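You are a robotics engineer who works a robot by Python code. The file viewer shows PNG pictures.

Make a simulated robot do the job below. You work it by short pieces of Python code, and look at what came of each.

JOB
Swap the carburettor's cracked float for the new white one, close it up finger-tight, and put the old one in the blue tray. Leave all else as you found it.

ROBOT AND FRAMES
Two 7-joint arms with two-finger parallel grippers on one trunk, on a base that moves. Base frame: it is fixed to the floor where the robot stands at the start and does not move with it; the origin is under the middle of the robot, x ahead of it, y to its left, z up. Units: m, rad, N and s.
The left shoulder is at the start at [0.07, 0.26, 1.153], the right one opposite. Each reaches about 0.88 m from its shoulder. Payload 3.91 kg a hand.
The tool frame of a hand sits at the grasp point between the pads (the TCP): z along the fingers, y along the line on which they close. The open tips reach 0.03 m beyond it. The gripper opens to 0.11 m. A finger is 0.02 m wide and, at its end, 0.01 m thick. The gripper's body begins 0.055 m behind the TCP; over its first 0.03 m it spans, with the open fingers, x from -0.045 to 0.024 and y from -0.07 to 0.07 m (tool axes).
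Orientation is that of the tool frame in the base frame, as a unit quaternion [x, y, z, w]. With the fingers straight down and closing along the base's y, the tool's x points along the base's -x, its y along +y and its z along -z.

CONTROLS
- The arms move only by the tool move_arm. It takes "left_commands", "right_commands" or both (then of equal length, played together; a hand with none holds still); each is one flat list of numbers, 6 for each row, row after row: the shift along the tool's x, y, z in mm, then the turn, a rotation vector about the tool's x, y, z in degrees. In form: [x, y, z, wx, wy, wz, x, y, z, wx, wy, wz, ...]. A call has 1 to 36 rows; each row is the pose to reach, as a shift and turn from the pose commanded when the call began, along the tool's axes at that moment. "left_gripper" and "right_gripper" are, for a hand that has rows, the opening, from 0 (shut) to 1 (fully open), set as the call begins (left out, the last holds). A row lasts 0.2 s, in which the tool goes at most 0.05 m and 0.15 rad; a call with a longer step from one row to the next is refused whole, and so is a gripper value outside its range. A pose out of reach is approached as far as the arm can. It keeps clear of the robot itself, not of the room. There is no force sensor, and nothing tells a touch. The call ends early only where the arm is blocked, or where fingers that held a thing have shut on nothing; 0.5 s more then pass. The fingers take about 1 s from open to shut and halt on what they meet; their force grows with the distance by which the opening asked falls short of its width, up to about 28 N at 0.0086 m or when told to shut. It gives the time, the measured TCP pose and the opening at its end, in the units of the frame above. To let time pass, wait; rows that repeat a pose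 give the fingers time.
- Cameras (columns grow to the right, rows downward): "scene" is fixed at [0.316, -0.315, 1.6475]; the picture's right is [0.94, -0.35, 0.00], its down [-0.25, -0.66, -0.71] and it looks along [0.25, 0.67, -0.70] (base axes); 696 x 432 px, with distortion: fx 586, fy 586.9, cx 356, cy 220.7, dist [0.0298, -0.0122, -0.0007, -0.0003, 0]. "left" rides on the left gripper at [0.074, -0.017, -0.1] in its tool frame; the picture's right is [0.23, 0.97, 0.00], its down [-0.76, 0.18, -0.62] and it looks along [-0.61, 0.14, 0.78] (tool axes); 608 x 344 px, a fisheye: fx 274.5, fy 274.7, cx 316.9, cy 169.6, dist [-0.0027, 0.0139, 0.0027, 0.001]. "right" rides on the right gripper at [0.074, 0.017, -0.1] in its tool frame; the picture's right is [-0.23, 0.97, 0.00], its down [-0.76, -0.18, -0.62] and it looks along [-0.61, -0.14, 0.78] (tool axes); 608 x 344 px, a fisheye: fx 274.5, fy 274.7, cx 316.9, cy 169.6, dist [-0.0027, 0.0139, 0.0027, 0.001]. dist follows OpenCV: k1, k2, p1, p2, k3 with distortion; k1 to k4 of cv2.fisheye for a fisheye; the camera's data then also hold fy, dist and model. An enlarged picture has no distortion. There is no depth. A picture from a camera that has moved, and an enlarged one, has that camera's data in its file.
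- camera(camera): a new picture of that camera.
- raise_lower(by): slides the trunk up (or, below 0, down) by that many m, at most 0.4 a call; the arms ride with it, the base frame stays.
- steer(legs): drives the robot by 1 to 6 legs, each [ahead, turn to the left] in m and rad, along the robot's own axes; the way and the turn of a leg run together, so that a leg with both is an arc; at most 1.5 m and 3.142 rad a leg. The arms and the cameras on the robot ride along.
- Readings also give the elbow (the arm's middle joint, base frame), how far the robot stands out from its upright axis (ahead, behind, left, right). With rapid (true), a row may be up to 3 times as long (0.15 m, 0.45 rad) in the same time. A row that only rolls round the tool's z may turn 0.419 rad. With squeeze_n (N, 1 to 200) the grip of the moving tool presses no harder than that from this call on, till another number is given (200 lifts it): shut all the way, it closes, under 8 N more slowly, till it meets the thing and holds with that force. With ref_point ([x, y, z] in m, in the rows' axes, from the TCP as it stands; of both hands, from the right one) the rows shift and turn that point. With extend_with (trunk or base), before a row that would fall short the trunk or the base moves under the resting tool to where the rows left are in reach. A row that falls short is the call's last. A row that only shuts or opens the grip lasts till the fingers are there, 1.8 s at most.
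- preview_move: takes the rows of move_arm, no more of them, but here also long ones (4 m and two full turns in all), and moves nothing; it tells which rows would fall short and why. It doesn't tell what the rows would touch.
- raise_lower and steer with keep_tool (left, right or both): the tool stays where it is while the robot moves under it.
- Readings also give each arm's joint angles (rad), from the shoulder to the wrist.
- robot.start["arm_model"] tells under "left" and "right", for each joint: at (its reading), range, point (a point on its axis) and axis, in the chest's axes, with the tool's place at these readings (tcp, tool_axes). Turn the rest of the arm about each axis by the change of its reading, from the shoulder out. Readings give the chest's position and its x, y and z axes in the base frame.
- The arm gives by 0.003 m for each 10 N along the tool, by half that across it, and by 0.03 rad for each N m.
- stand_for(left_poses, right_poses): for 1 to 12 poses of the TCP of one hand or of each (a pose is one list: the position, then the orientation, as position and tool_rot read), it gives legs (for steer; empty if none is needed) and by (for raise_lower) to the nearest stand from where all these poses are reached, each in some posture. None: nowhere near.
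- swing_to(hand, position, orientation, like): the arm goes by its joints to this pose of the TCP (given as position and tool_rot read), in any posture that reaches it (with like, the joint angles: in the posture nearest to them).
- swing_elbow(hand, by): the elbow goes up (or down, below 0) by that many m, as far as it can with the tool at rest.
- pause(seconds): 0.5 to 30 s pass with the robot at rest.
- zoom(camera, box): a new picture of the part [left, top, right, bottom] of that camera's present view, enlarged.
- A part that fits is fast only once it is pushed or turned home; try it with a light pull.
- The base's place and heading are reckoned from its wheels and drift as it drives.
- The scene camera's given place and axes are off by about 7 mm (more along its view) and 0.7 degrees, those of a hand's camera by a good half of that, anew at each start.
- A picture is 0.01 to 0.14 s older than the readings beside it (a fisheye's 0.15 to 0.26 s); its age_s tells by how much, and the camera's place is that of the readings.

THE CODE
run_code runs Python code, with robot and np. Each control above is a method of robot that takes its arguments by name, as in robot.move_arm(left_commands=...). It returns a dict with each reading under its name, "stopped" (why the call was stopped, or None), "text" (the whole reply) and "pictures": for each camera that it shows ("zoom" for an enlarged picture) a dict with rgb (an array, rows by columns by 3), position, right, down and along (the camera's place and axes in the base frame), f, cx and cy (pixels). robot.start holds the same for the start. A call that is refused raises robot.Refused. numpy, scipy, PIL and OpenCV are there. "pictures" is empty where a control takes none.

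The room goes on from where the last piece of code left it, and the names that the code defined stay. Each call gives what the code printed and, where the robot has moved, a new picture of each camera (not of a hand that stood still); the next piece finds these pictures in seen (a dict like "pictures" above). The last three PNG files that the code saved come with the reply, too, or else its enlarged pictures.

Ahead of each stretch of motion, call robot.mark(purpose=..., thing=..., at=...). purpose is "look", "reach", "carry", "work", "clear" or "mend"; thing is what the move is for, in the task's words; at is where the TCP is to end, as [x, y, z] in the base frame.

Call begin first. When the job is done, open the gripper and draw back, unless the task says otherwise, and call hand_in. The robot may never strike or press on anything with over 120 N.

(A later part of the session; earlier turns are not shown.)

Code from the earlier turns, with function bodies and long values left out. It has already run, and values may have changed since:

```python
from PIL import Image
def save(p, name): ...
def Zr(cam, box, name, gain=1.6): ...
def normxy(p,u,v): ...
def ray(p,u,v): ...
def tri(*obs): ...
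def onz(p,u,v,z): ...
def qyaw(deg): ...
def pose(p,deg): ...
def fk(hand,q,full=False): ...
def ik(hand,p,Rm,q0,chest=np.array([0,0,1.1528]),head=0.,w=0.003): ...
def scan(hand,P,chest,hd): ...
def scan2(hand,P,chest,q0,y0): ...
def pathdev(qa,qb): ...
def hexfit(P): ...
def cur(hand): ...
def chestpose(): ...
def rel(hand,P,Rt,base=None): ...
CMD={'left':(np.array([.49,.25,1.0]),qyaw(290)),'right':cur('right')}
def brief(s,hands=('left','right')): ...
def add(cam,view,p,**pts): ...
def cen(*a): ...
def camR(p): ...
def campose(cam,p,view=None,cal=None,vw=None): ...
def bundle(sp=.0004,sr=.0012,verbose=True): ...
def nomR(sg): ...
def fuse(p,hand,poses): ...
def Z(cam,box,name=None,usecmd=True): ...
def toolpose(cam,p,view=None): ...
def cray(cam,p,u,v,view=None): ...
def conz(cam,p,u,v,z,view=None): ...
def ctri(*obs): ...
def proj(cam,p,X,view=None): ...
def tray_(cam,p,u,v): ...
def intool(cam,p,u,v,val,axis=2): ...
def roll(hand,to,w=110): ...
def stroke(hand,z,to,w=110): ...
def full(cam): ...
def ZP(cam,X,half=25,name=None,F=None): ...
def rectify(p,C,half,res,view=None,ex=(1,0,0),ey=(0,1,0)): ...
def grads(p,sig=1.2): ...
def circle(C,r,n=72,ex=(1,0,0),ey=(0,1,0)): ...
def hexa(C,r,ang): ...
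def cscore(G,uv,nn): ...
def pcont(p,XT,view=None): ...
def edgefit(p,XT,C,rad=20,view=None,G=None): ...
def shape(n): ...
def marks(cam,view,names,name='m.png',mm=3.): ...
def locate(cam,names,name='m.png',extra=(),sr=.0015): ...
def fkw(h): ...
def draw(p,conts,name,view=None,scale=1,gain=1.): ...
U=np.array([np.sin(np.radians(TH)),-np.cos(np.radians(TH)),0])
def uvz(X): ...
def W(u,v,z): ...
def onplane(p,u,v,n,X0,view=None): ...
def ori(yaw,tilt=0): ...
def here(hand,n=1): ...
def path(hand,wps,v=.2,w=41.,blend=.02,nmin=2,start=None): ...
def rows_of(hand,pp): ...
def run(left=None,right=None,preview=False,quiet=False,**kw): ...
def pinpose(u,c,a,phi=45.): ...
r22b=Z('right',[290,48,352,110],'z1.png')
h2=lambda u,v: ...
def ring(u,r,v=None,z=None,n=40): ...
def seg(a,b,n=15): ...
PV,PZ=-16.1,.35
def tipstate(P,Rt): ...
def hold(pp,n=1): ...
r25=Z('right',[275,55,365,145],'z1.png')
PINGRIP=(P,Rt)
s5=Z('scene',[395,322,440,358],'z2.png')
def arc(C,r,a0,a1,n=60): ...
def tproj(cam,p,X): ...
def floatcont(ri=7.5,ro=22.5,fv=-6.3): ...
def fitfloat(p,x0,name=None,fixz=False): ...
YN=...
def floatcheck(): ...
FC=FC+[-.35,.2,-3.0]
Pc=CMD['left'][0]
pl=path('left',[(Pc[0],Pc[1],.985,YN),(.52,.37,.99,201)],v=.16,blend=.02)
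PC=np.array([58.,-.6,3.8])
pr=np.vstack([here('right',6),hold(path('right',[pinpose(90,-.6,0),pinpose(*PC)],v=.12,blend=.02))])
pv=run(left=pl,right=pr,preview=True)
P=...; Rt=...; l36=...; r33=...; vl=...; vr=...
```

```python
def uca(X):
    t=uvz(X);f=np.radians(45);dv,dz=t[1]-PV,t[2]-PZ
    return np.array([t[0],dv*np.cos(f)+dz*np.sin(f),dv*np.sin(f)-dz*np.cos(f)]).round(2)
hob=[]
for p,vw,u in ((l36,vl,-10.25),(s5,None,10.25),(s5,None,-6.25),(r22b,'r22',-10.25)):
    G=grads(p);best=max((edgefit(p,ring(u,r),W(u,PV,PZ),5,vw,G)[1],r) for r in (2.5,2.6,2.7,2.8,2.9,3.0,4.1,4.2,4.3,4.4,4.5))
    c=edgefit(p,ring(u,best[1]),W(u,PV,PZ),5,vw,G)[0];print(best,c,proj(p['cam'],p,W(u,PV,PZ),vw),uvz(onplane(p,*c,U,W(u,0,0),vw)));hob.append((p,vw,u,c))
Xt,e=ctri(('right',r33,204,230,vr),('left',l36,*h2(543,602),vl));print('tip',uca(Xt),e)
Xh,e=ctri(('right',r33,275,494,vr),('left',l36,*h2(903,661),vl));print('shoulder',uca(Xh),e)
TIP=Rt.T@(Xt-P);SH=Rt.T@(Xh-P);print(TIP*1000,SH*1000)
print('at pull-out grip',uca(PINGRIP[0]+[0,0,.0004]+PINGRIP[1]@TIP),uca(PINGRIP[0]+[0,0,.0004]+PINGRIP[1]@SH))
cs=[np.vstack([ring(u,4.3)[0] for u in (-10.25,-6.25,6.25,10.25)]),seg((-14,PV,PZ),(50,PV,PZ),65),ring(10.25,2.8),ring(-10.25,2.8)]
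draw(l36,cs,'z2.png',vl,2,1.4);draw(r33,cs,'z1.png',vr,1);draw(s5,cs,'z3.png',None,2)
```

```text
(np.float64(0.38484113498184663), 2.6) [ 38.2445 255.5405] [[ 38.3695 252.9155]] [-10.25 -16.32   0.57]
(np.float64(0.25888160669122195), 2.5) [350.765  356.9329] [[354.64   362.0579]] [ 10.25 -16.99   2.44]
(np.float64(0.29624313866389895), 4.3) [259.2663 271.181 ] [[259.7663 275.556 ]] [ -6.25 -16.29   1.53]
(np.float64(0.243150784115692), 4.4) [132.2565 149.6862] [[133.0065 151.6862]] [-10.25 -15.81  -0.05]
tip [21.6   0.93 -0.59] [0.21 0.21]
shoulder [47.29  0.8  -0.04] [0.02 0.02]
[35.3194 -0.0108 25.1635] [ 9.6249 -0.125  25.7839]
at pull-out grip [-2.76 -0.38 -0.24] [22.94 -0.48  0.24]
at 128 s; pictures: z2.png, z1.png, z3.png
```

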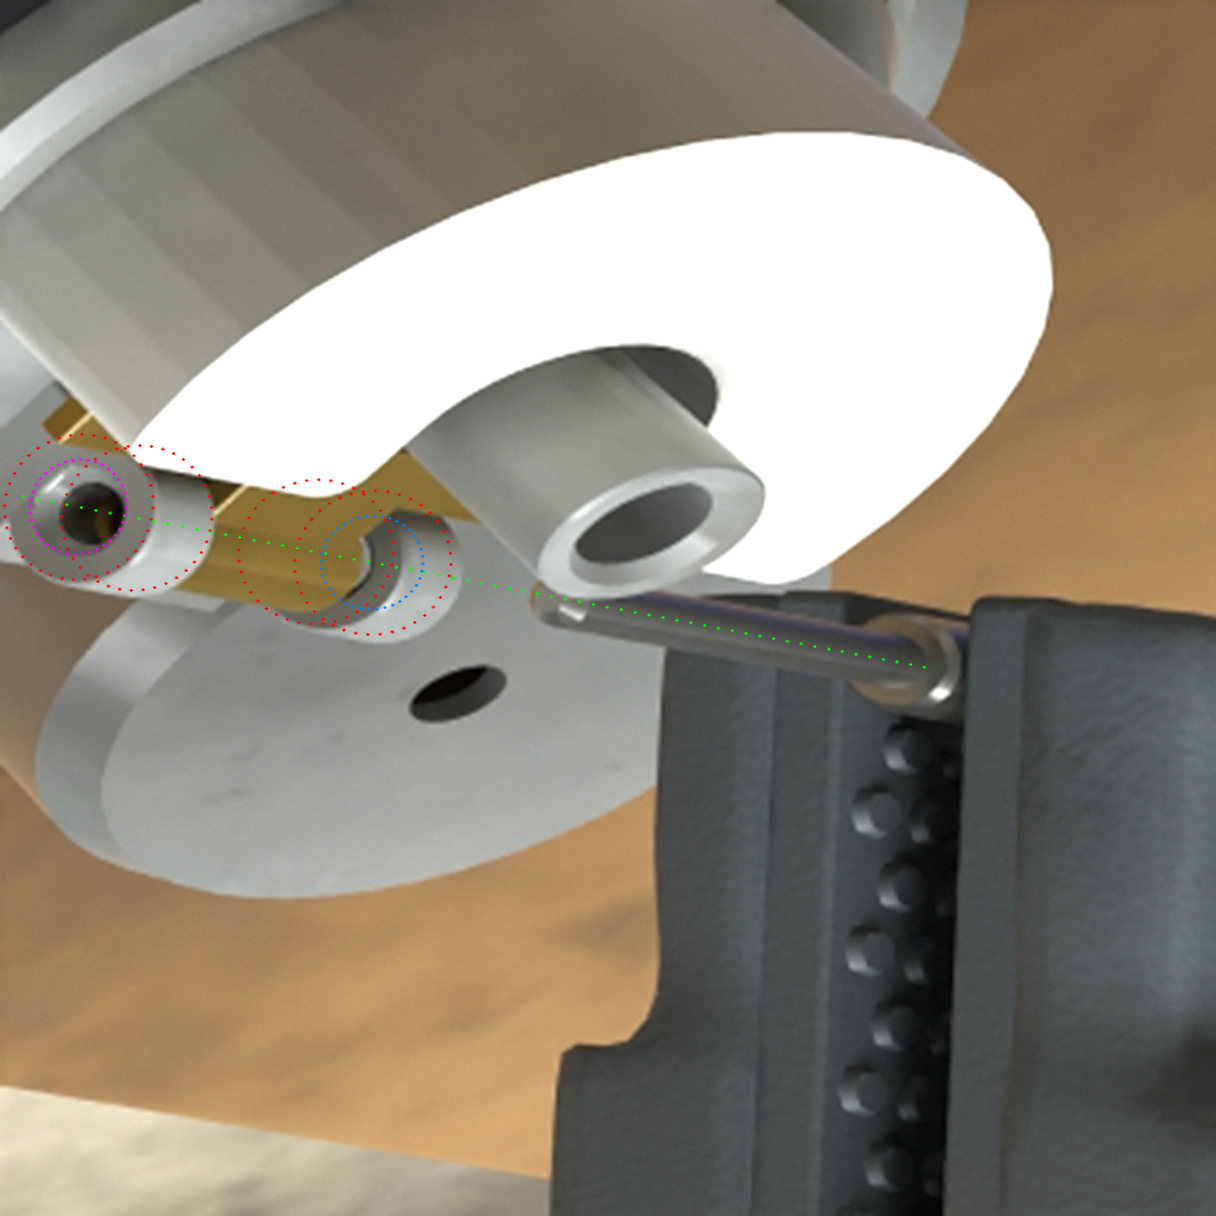

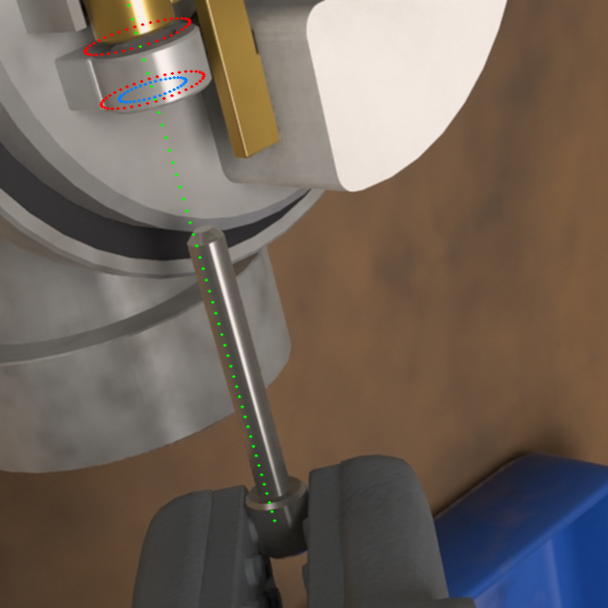

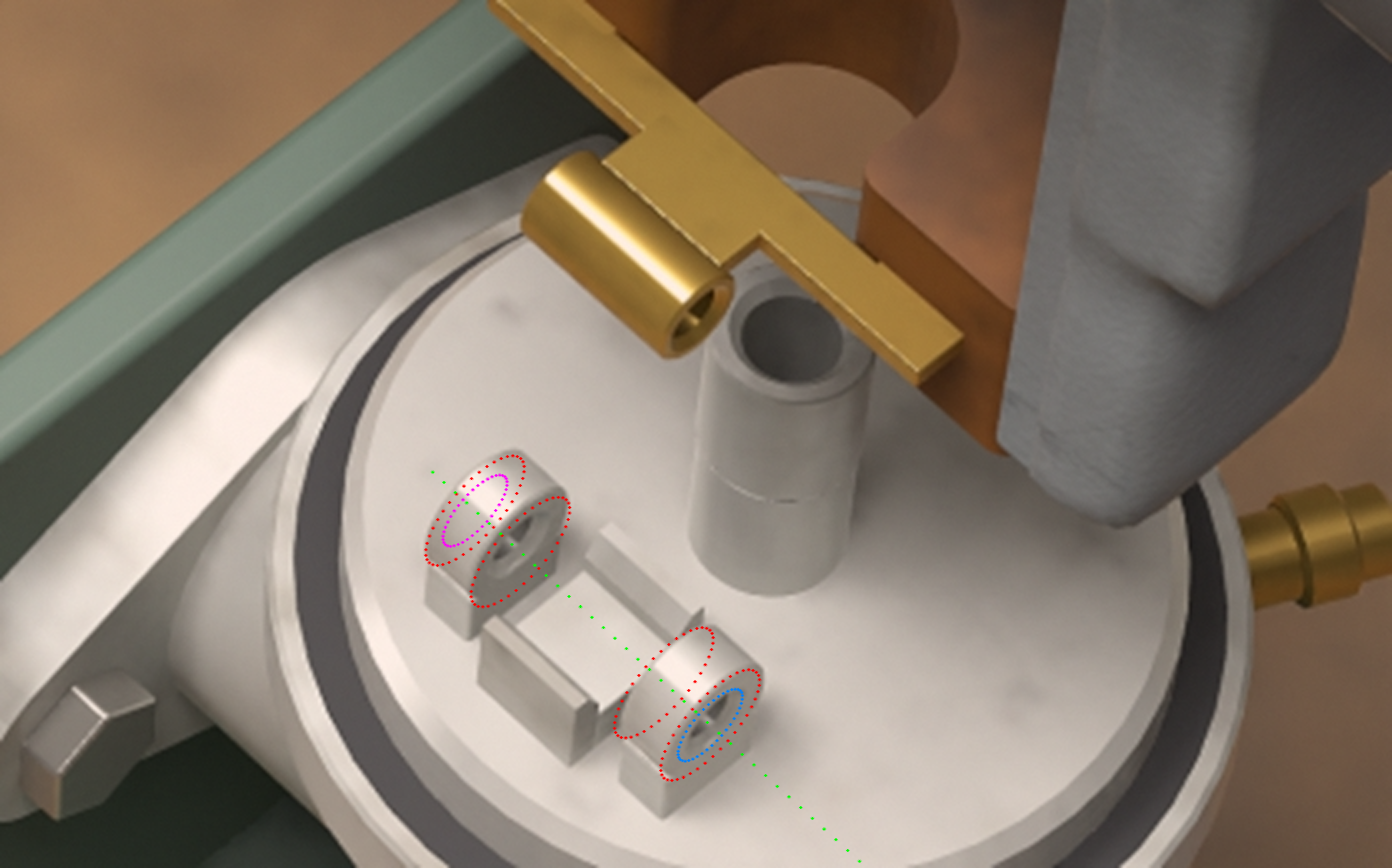

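```python
def pincheck():
    v,P,Rt=locate('right',['NR','gear','bore']);t=tipstate(P,Rt);print('pin tip (if rigid)',uca(P+Rt@TIP),'shoulder',uca(P+Rt@SH))
    p=Z('right',[265,40,365,140],'z1.png');q=ZP('left',W(10,-16,0),20,'z2.png');return v,P,Rt,p,q
PC=np.array([48.3,-1.4,3.9])
robot.mark(purpose='work',thing='float hinge pin (insert)',at=[float(x) for x in pinpose(34,-1.4,3.9)[:3]])
s=run(right=hold(path('right',[pinpose(*PC)],v=.02)))
v,P,Rt,r34,l37=pincheck()
```

```text
right pos [0.5588, 0.053, 0.9167] err mm [ 0.4  1.6 -1.5] rot err deg [-0.08 -0.04 -0.13] w 0.0049 q [1.955, -0.314, -2.051, 2.162, -1.295, -0.688, -0.962]
t 129.6 stopped None chest [0.1185, -0.0009, 1.153]
r125 tool [0.5589 0.0519 0.9176] - cmd mm [ 0.46  0.47 -0.66] rot [-0.08 -0.08 -0.16] res [ 0.2   0.05 -0.01 -0.08 -0.13  0.02]
fingertip centre u,c,a [48.12 -1.41  4.79]
pin tip (if rigid) [12.78 -1.41  0.07] shoulder [38.48 -1.54  0.61]
at 130 s; pictures: scene, right, m.png, z1.png, z2.png
```

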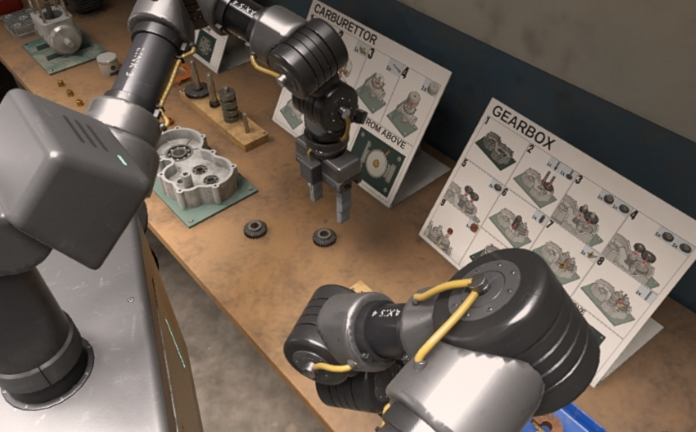

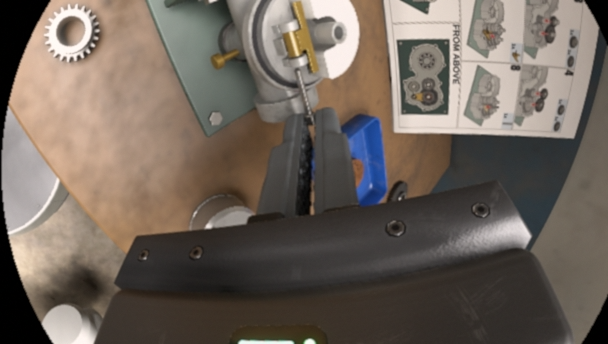

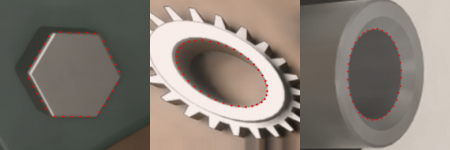

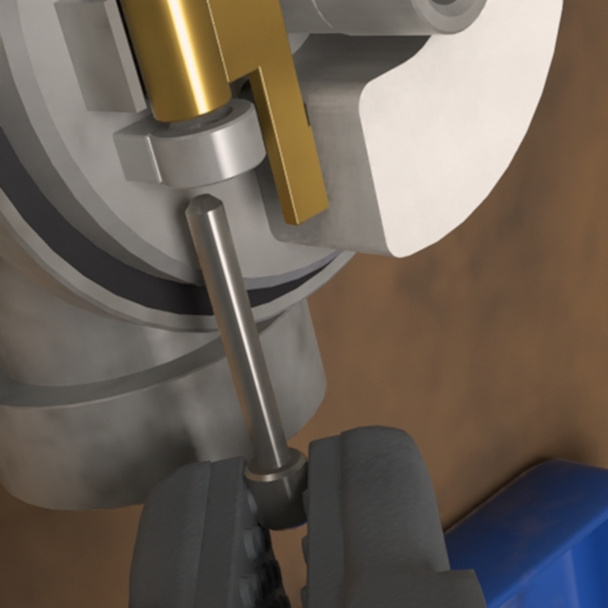

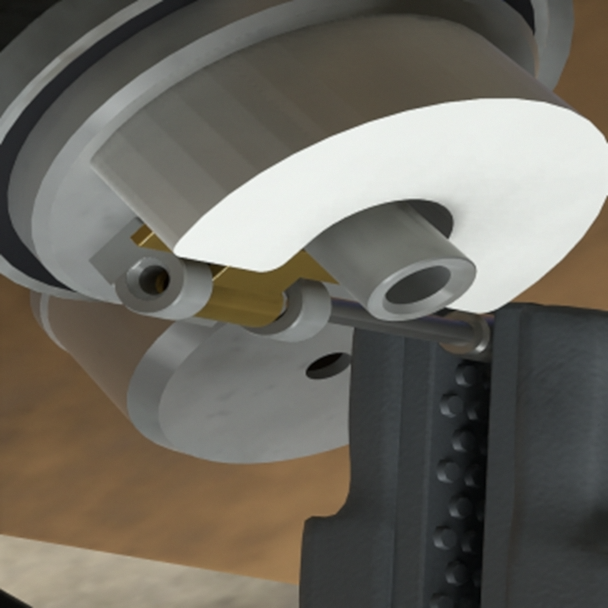

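```python
PC=np.array([46.6,-.3,3.45])
s=run(right=hold(path('right',[pinpose(*PC)],v=.01)))
v,P,Rt,r34,l37=pincheck()
```

```text
right pos [0.5586, 0.054, 0.918] err mm [ 0.3  0.8 -1.3] rot err deg [-0.08 -0.04 -0.13] w 0.0049 q [1.957, -0.318, -2.047, 2.161, -1.295, -0.682, -0.963]
t 130.7 stopped None chest [0.1185, -0.0008, 1.153]
r126 tool [0.5587 0.0534 0.9189] - cmd mm [ 0.38  0.21 -0.38] rot [-0.05 -0.07 -0.18] res [ 0.31  0.06 -0.01 -0.1  -0.17  0.03]
fingertip centre u,c,a [46.64 -0.24  4.03]
pin tip (if rigid) [11.3  -0.21 -0.7 ] shoulder [37.   -0.35 -0.16]
at 131 s; pictures: scene, m.png, z1.png, z2.png
```

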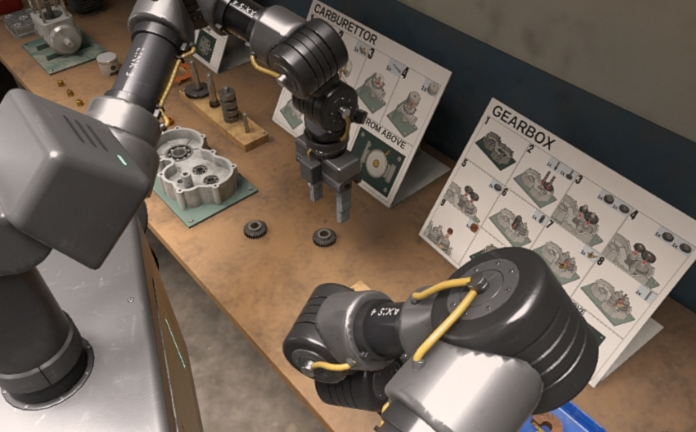

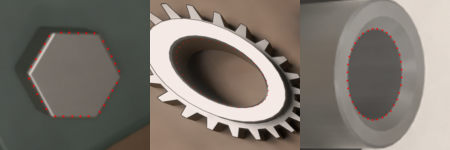

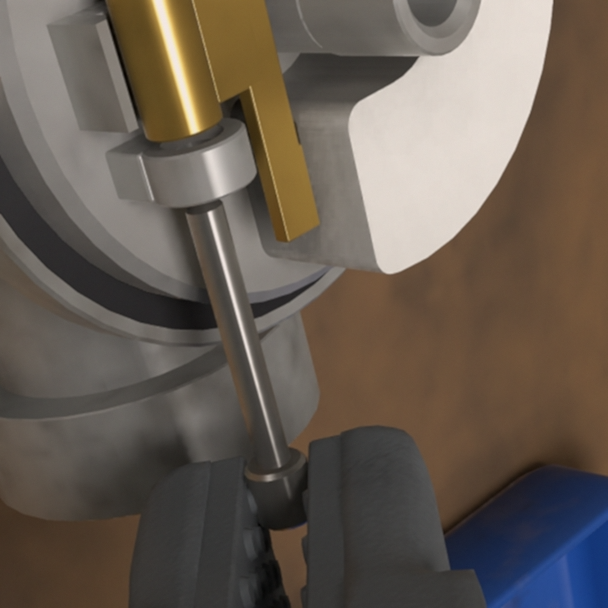

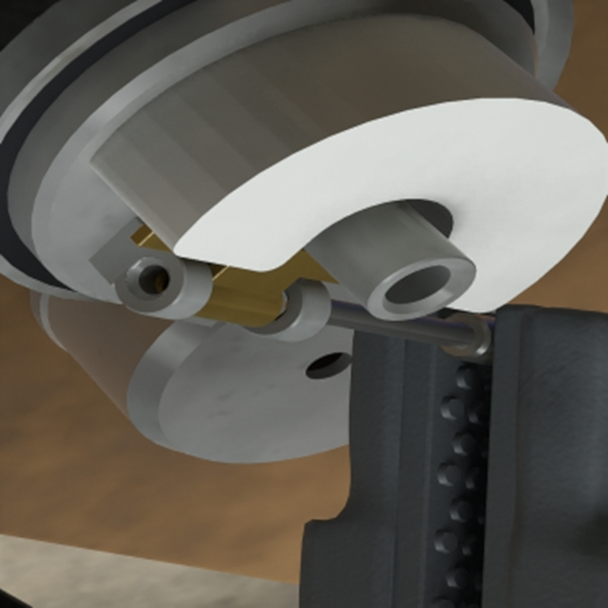

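```python
PC=np.array([39.5,-.2,3.55])
s=run(right=hold(path('right',[pinpose(*PC)],v=.01)))
v,P,Rt,r35,l38=pincheck()
```

```text
right pos [0.5558, 0.0604, 0.9194] err mm [-0.1  0.5  0.1] rot err deg [-0.08 -0.04 -0.13] w 0.0049 q [1.96, -0.333, -2.039, 2.147, -1.3, -0.67, -0.958]
t 132.7 stopped None chest [0.1186, -0.0007, 1.1529]
r127 tool [0.556  0.06   0.9195] - cmd mm [0.08 0.07 0.23] rot [-0.07 -0.1  -0.24] res [ 0.21  0.05 -0.01 -0.12 -0.13  0.04]
fingertip centre u,c,a [39.58  0.06  3.46]
pin tip (if rigid) [ 4.25  0.11 -1.23] shoulder [29.94 -0.05 -0.71]
at 133 s; pictures: scene, right, m.png, z1.png, z2.png
```

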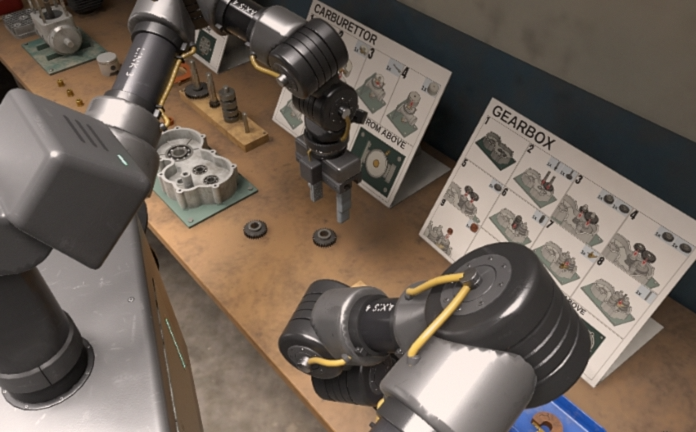

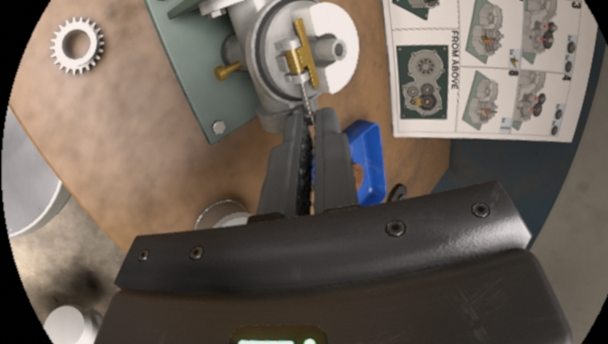

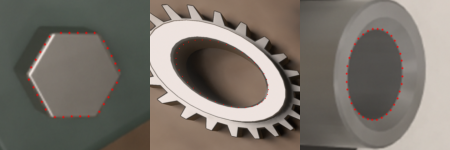

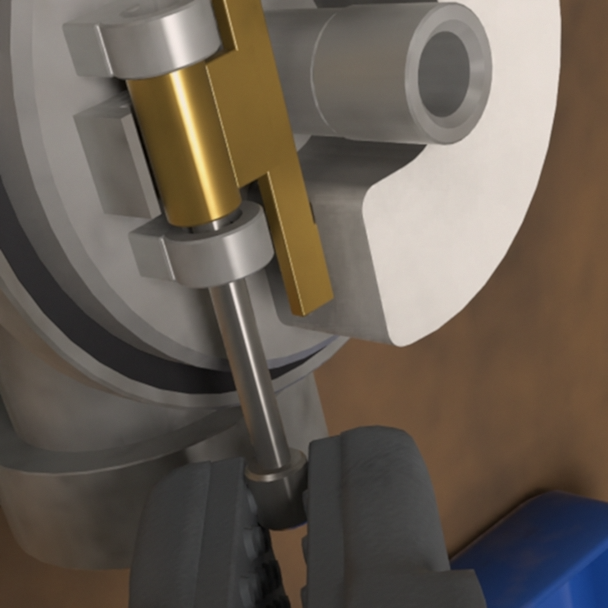

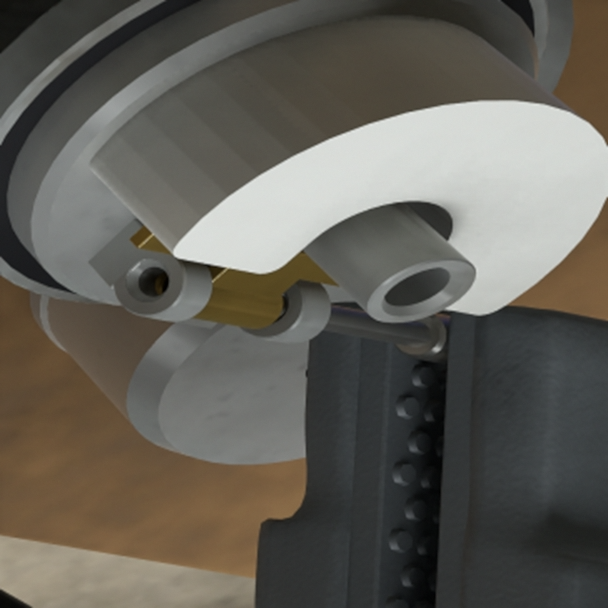

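```python
PC=np.array([33.8,-.3,3.9])
s=run(right=hold(path('right',[pinpose(*PC)],v=.012)))
v,P,Rt,r36,l39=pincheck()
s=run(right=here('right'),right_gripper=.08,quiet=True)
PC=np.array([36.9,-.6,.6])
s=run(right=hold(path('right',[pinpose(*PC)],v=.015)))
v,P,Rt,r37,l40=pincheck();save(r36,'z3.png')
```

```text
right pos [0.5535, 0.0648, 0.9191] err mm [-0.6 -0.5  0.1] rot err deg [-0.08 -0.04 -0.13] w 0.0049 q [1.96, -0.346, -2.033, 2.138, -1.304, -0.665, -0.955]
t 134.0 stopped None chest [0.1185, -0.0008, 1.153]
r128 tool [0.5543 0.0646 0.9194] - cmd mm [ 0.23 -0.73  0.42] rot [-0.07 -0.07 -0.24] res [ 0.28  0.03 -0.02 -0.11 -0.12  0.07]
fingertip centre u,c,a [34.69 -0.01  3.57]
pin tip (if rigid) [-0.65  0.04 -1.12] shoulder [25.04 -0.13 -0.61]
right pos [0.5518, 0.063, 0.9233] err mm [-1.   1.5  2.2] rot err deg [-0.08 -0.04 -0.13] w 0.0091 q [1.967, -0.342, -2.028, 2.152, -1.309, -0.661, -0.942]
t 136.1 stopped None chest [0.1184, -0.0007, 1.153]
r129 tool [0.5524 0.0623 0.9223] - cmd mm [-0.41  0.8   1.23] rot [-0.07 -0.07 -0.16] res [ 0.2   0.05 -0.01 -0.12 -0.15  0.04]
fingertip centre u,c,a [36.1   0.22 -0.33]
pin tip (if rigid) [ 0.76  0.24 -5.06] shoulder [26.46  0.1  -4.53]
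at 136 s; pictures: scene, right, z1.png, z2.png, z3.png
```

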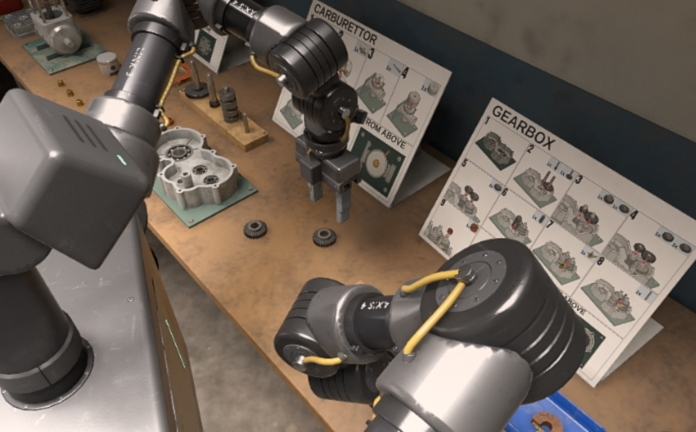

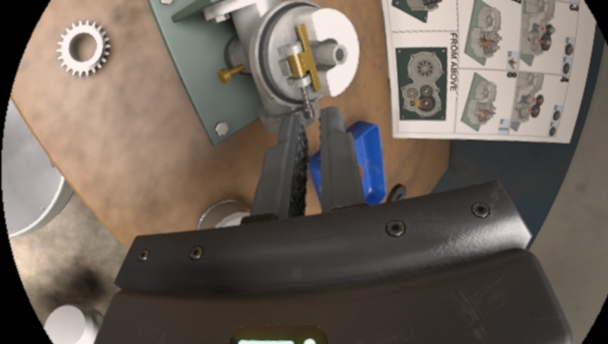

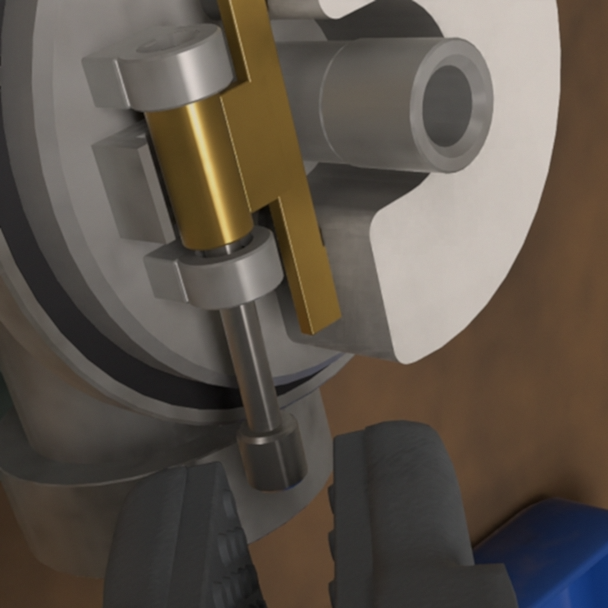

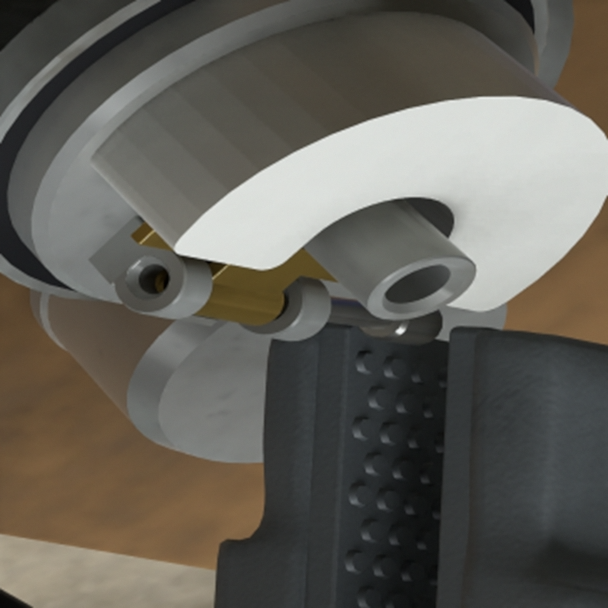

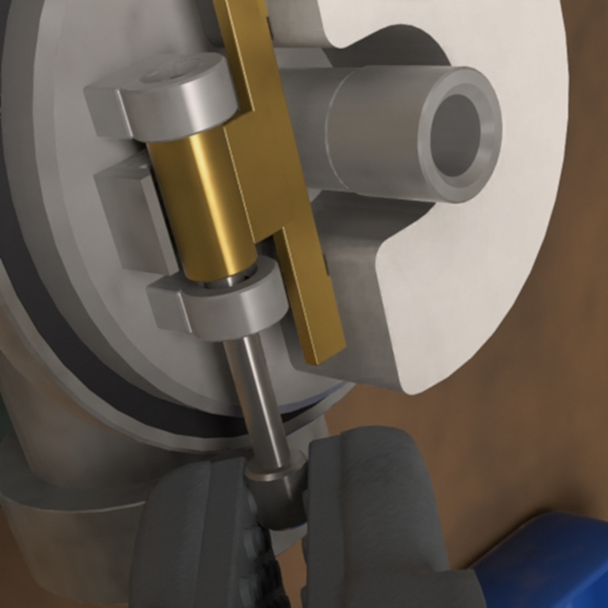

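```python
PC=np.array([38.2,-.7,1.2])
s=run(right=hold(path('right',[pinpose(*PC)],v=.015)),quiet=True)
s=run(right=here('right'),right_gripper=0.)
v,P,Rt=locate('right',['NR','gear','bore']);t0_=tipstate(P,Rt)
r38=Z('right',[265,40,365,140],'z3.png')
if s['right_gripper_width']>.004 and t0_[2]<1.2:
    PC=np.array([27.,-.4,.7])
    s=run(right=hold(path('right',[pinpose(*PC)],v=.01)))
    v,P,Rt,r39,l41=pincheck();save(r38,'z3.png')
```

```text
right pos [0.5551, 0.0623, 0.9222] err mm [1.5 1.9 1.6] rot err deg [-0.08 -0.04 -0.13] w 0.0047 q [1.965, -0.339, -2.03, 2.152, -1.307, -0.663, -0.948]
t 137.4 stopped None chest [0.1185, -0.0008, 1.153]
r130 tool [0.5536 0.0613 0.9219] - cmd mm [0.04 0.92 1.24] rot [-0.1  -0.08 -0.13] res [ 0.15  0.08 -0.01 -0.08 -0.13  0.  ]
fingertip centre u,c,a [37.45  0.45  0.58]
right pos [0.5496, 0.0721, 0.9218] err mm [0.1 1.3 0.6] rot err deg [-0.1  -0.15 -0.23] w 0.0047 q [1.969, -0.367, -2.019, 2.133, -1.318, -0.649, -0.934]
t 139.6 stopped None chest [0.1181, -0.0005, 1.153]
r131 tool [0.5501 0.0691 0.9222] - cmd mm [ 0.62 -1.74  0.98] rot [-0.15 -0.16 -0.31] res [ 0.09  0.09 -0.   -0.1  -0.08  0.01]
fingertip centre u,c,a [29.04  0.32 -0.02]
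pin tip (if rigid) [-6.31  0.35 -4.63] shoulder [19.39  0.2  -4.17]
at 140 s; pictures: scene, right, z1.png, z2.png, z3.png
```

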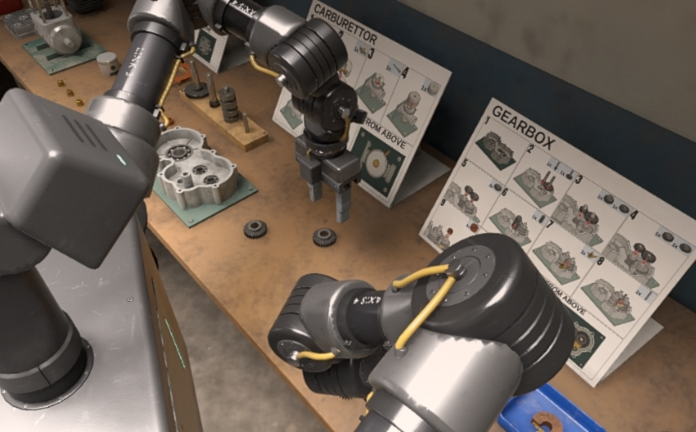

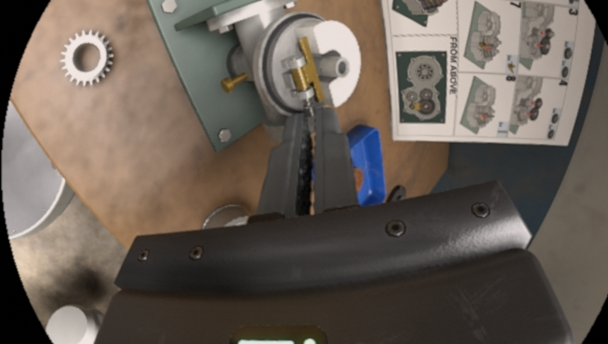

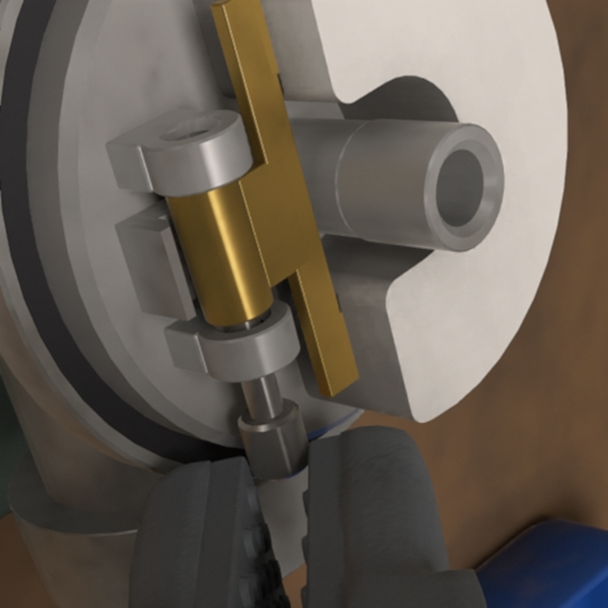

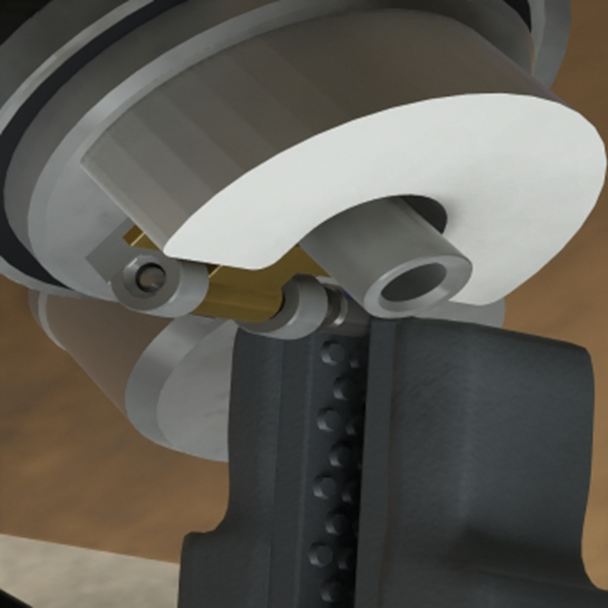

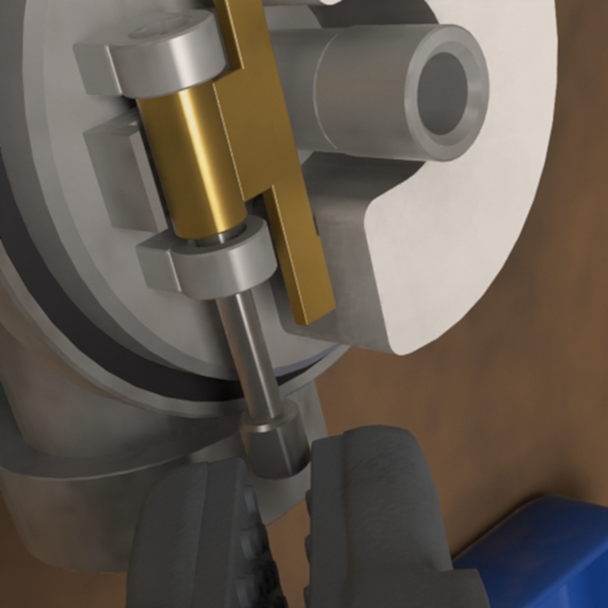

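```python
vl,Pl,Rl=locate('left',['b1','b2','small','NL','FL','gear','bore'],'m2.png')
ra=Z('right',[290,70,350,130]);la=ZP('left',W(18,-8,5),12)
X,Tn=floatcont();FO=np.array([W(y,x,8.6) for x,y,_ in X])
draw(ra,[FO,seg((-14,PV,PZ),(30,PV,PZ),45)],'z1.png',v,2,1.5);draw(la,[FO],'z2.png',vl,1.5,1.5);draw(l41,[FO,seg((-14,PV,PZ),(30,PV,PZ),45)],'z3.png',vl,1.5,1.2)
```

```text
l132 tool [0.5219 0.3713 0.9894] - cmd mm [ 1.9   1.28 -0.56] rot [ 0.03 -0.05 -0.23] res [ 0.12 -0.04  0.02 -0.03 -0.09  0.11 -0.1   0.07  0.1  -0.09 -0.   -0.01 -0.03  0.02]
at 140 s; pictures: z1.png, z2.png, z3.png
```

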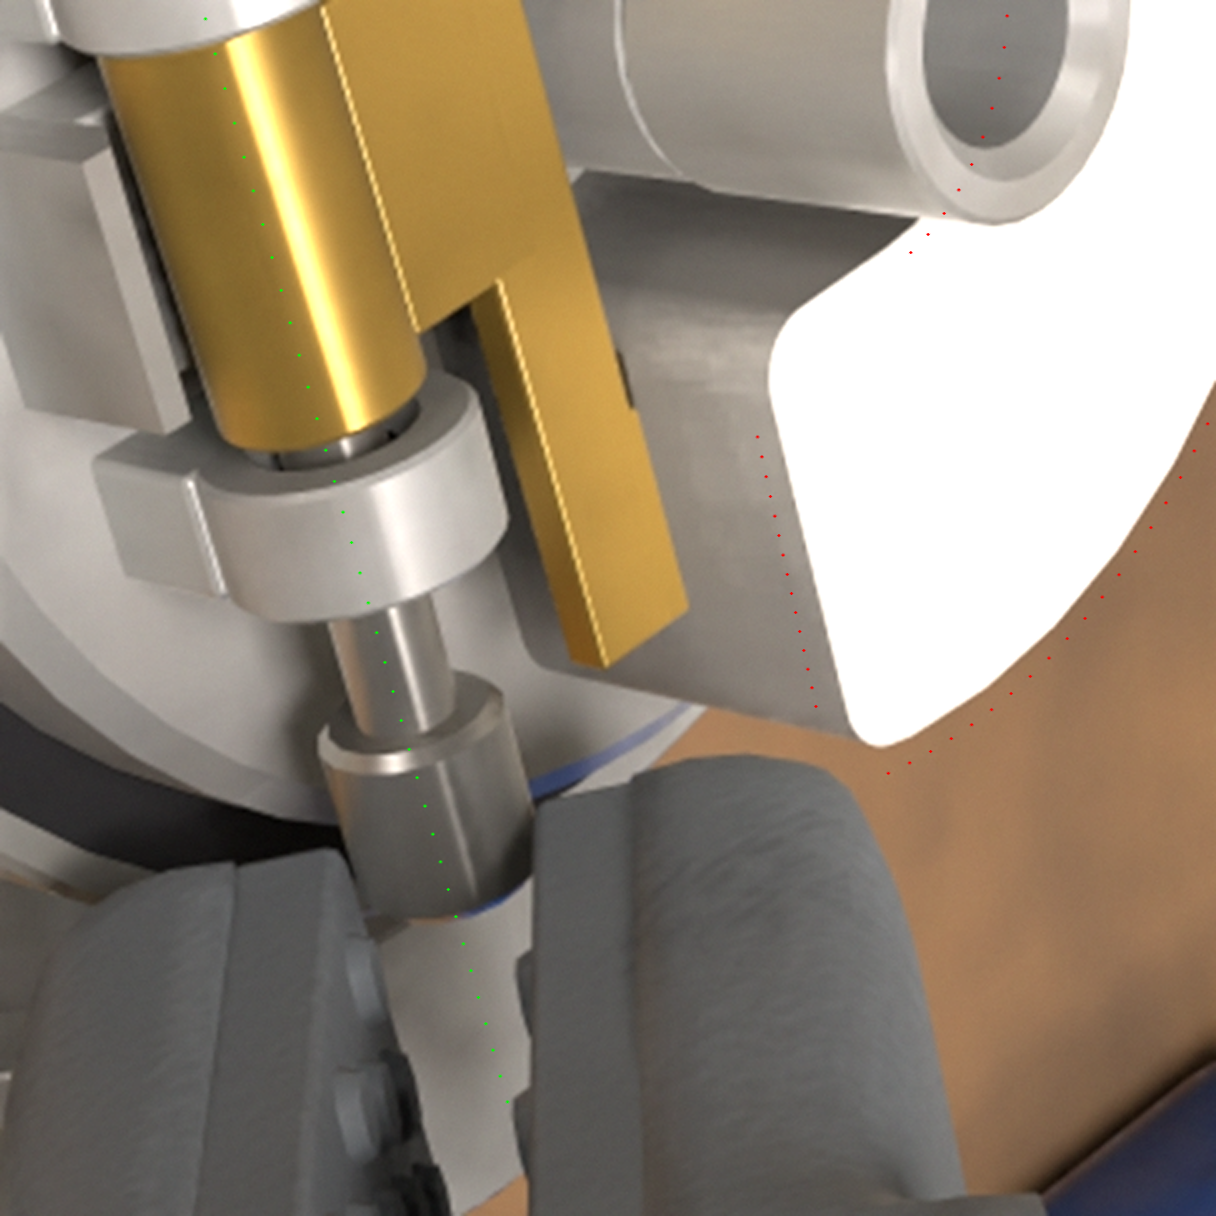

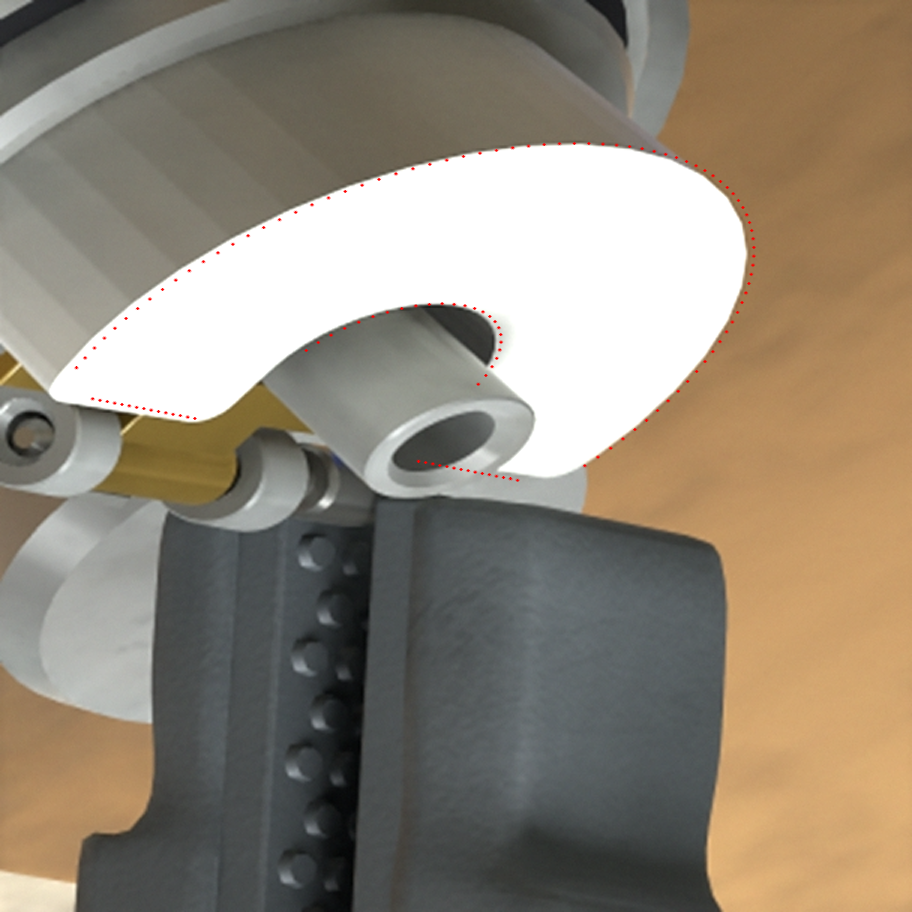

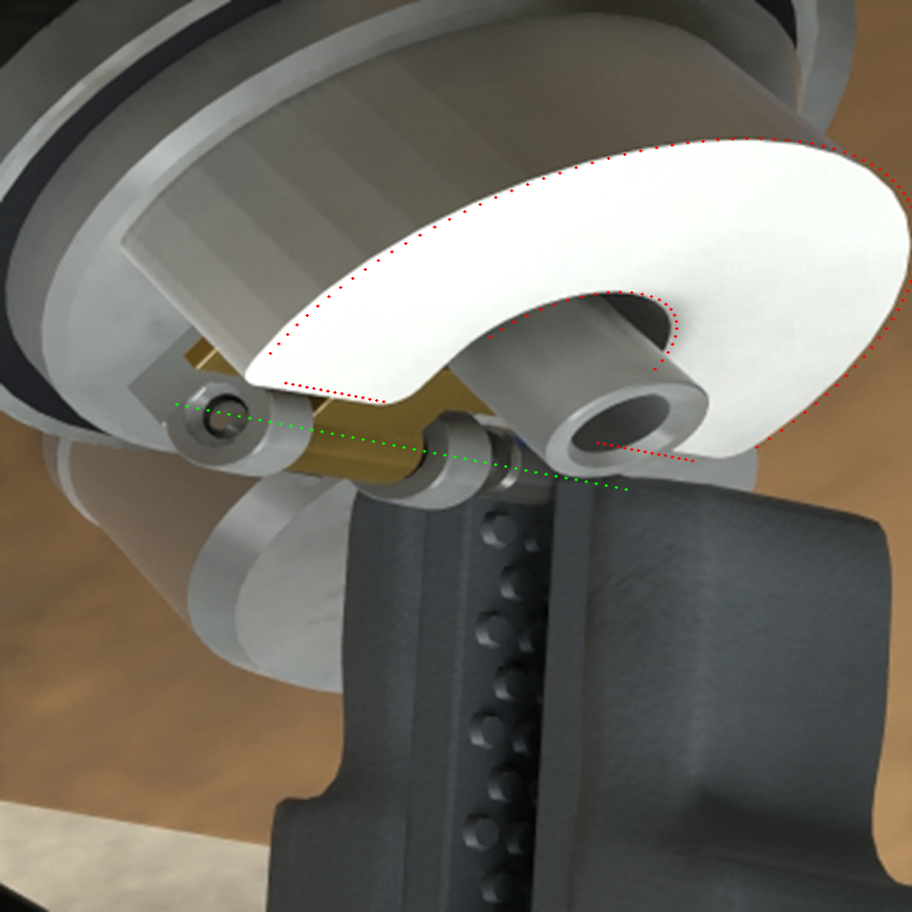

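```python
PC=np.array([23.5,-.6,.8])
s=run(right=hold(path('right',[pinpose(*PC)],v=.008)))
v,P,Rt,r40,l42=pincheck()
```

```text
right pos [0.5484, 0.0735, 0.9218] err mm [ 0.2 -0.6  0.8] rot err deg [-0.07 -0.3  -0.24] w 0.0047 q [1.969, -0.375, -2.018, 2.128, -1.321, -0.646, -0.93]
t 140.8 stopped None chest [0.1183, -0.0011, 1.153]
r133 tool [0.5482 0.0735 0.9223] - cmd mm [-0.02 -0.63  1.36] rot [-0.09 -0.23 -0.26] res [ 0.27  0.06 -0.02 -0.12 -0.12  0.03]
fingertip centre u,c,a [24.24  0.29 -0.33]
pin tip (if rigid) [-11.1    0.3   -4.99] shoulder [14.59  0.16 -4.5 ]
at 141 s; pictures: scene, m.png, z1.png, z2.png
```

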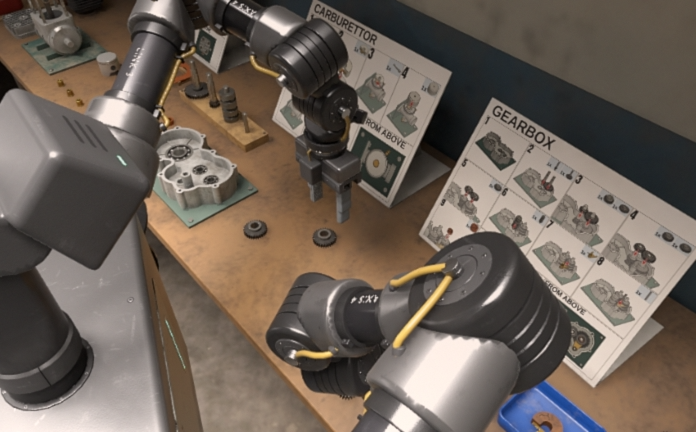

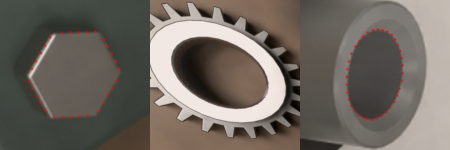

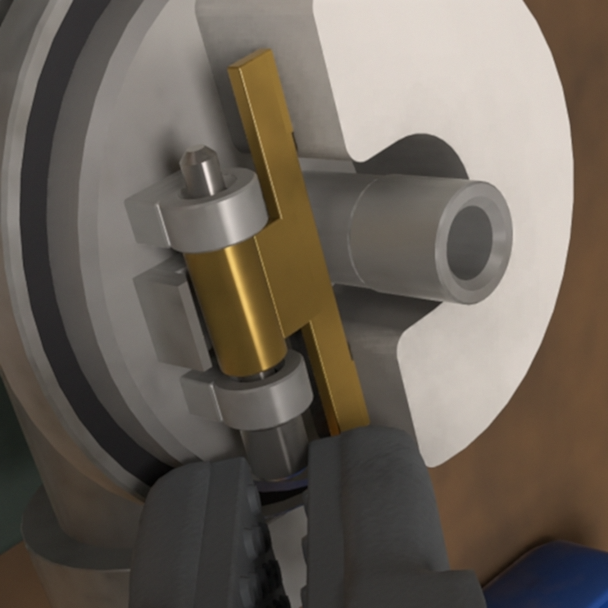

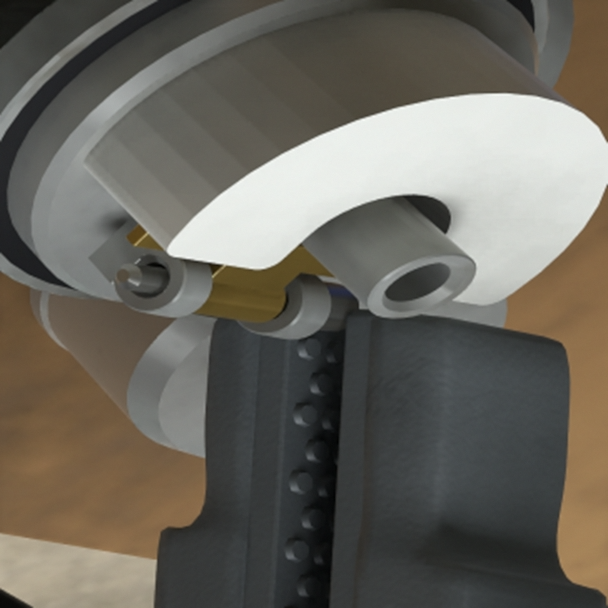

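```python
PC=np.array([21.2,-.7,.9])
s=run(right=hold(path('right',[pinpose(*PC)],v=.008)))
v,P,Rt,r41,l43=pincheck()
r41b=Z('right',[275,55,365,145])
Image.fromarray(np.hstack([r25['rgb'],r41b['rgb']])).save('z1.png')
```

```text
right pos [0.5483, 0.0738, 0.9219] err mm [ 0.9 -2.4  1.1] rot err deg [-0.28 -0.23 -0.41] w 0.0047 q [1.969, -0.377, -2.016, 2.122, -1.323, -0.639, -0.932]
t 141.7 stopped None chest [0.116, -0.0007, 1.1519]
r134 tool [0.548  0.074  0.9224] - cmd mm [ 0.57 -2.28  1.54] rot [-0.17 -0.2  -0.33] res [ 0.33  0.04 -0.02 -0.1  -0.11  0.05]
fingertip centre u,c,a [23.74  0.26 -0.37]
pin tip (if rigid) [-11.61   0.29  -4.97] shoulder [14.09  0.14 -4.53]
at 142 s; pictures: scene, m.png, z2.png, z1.png
```

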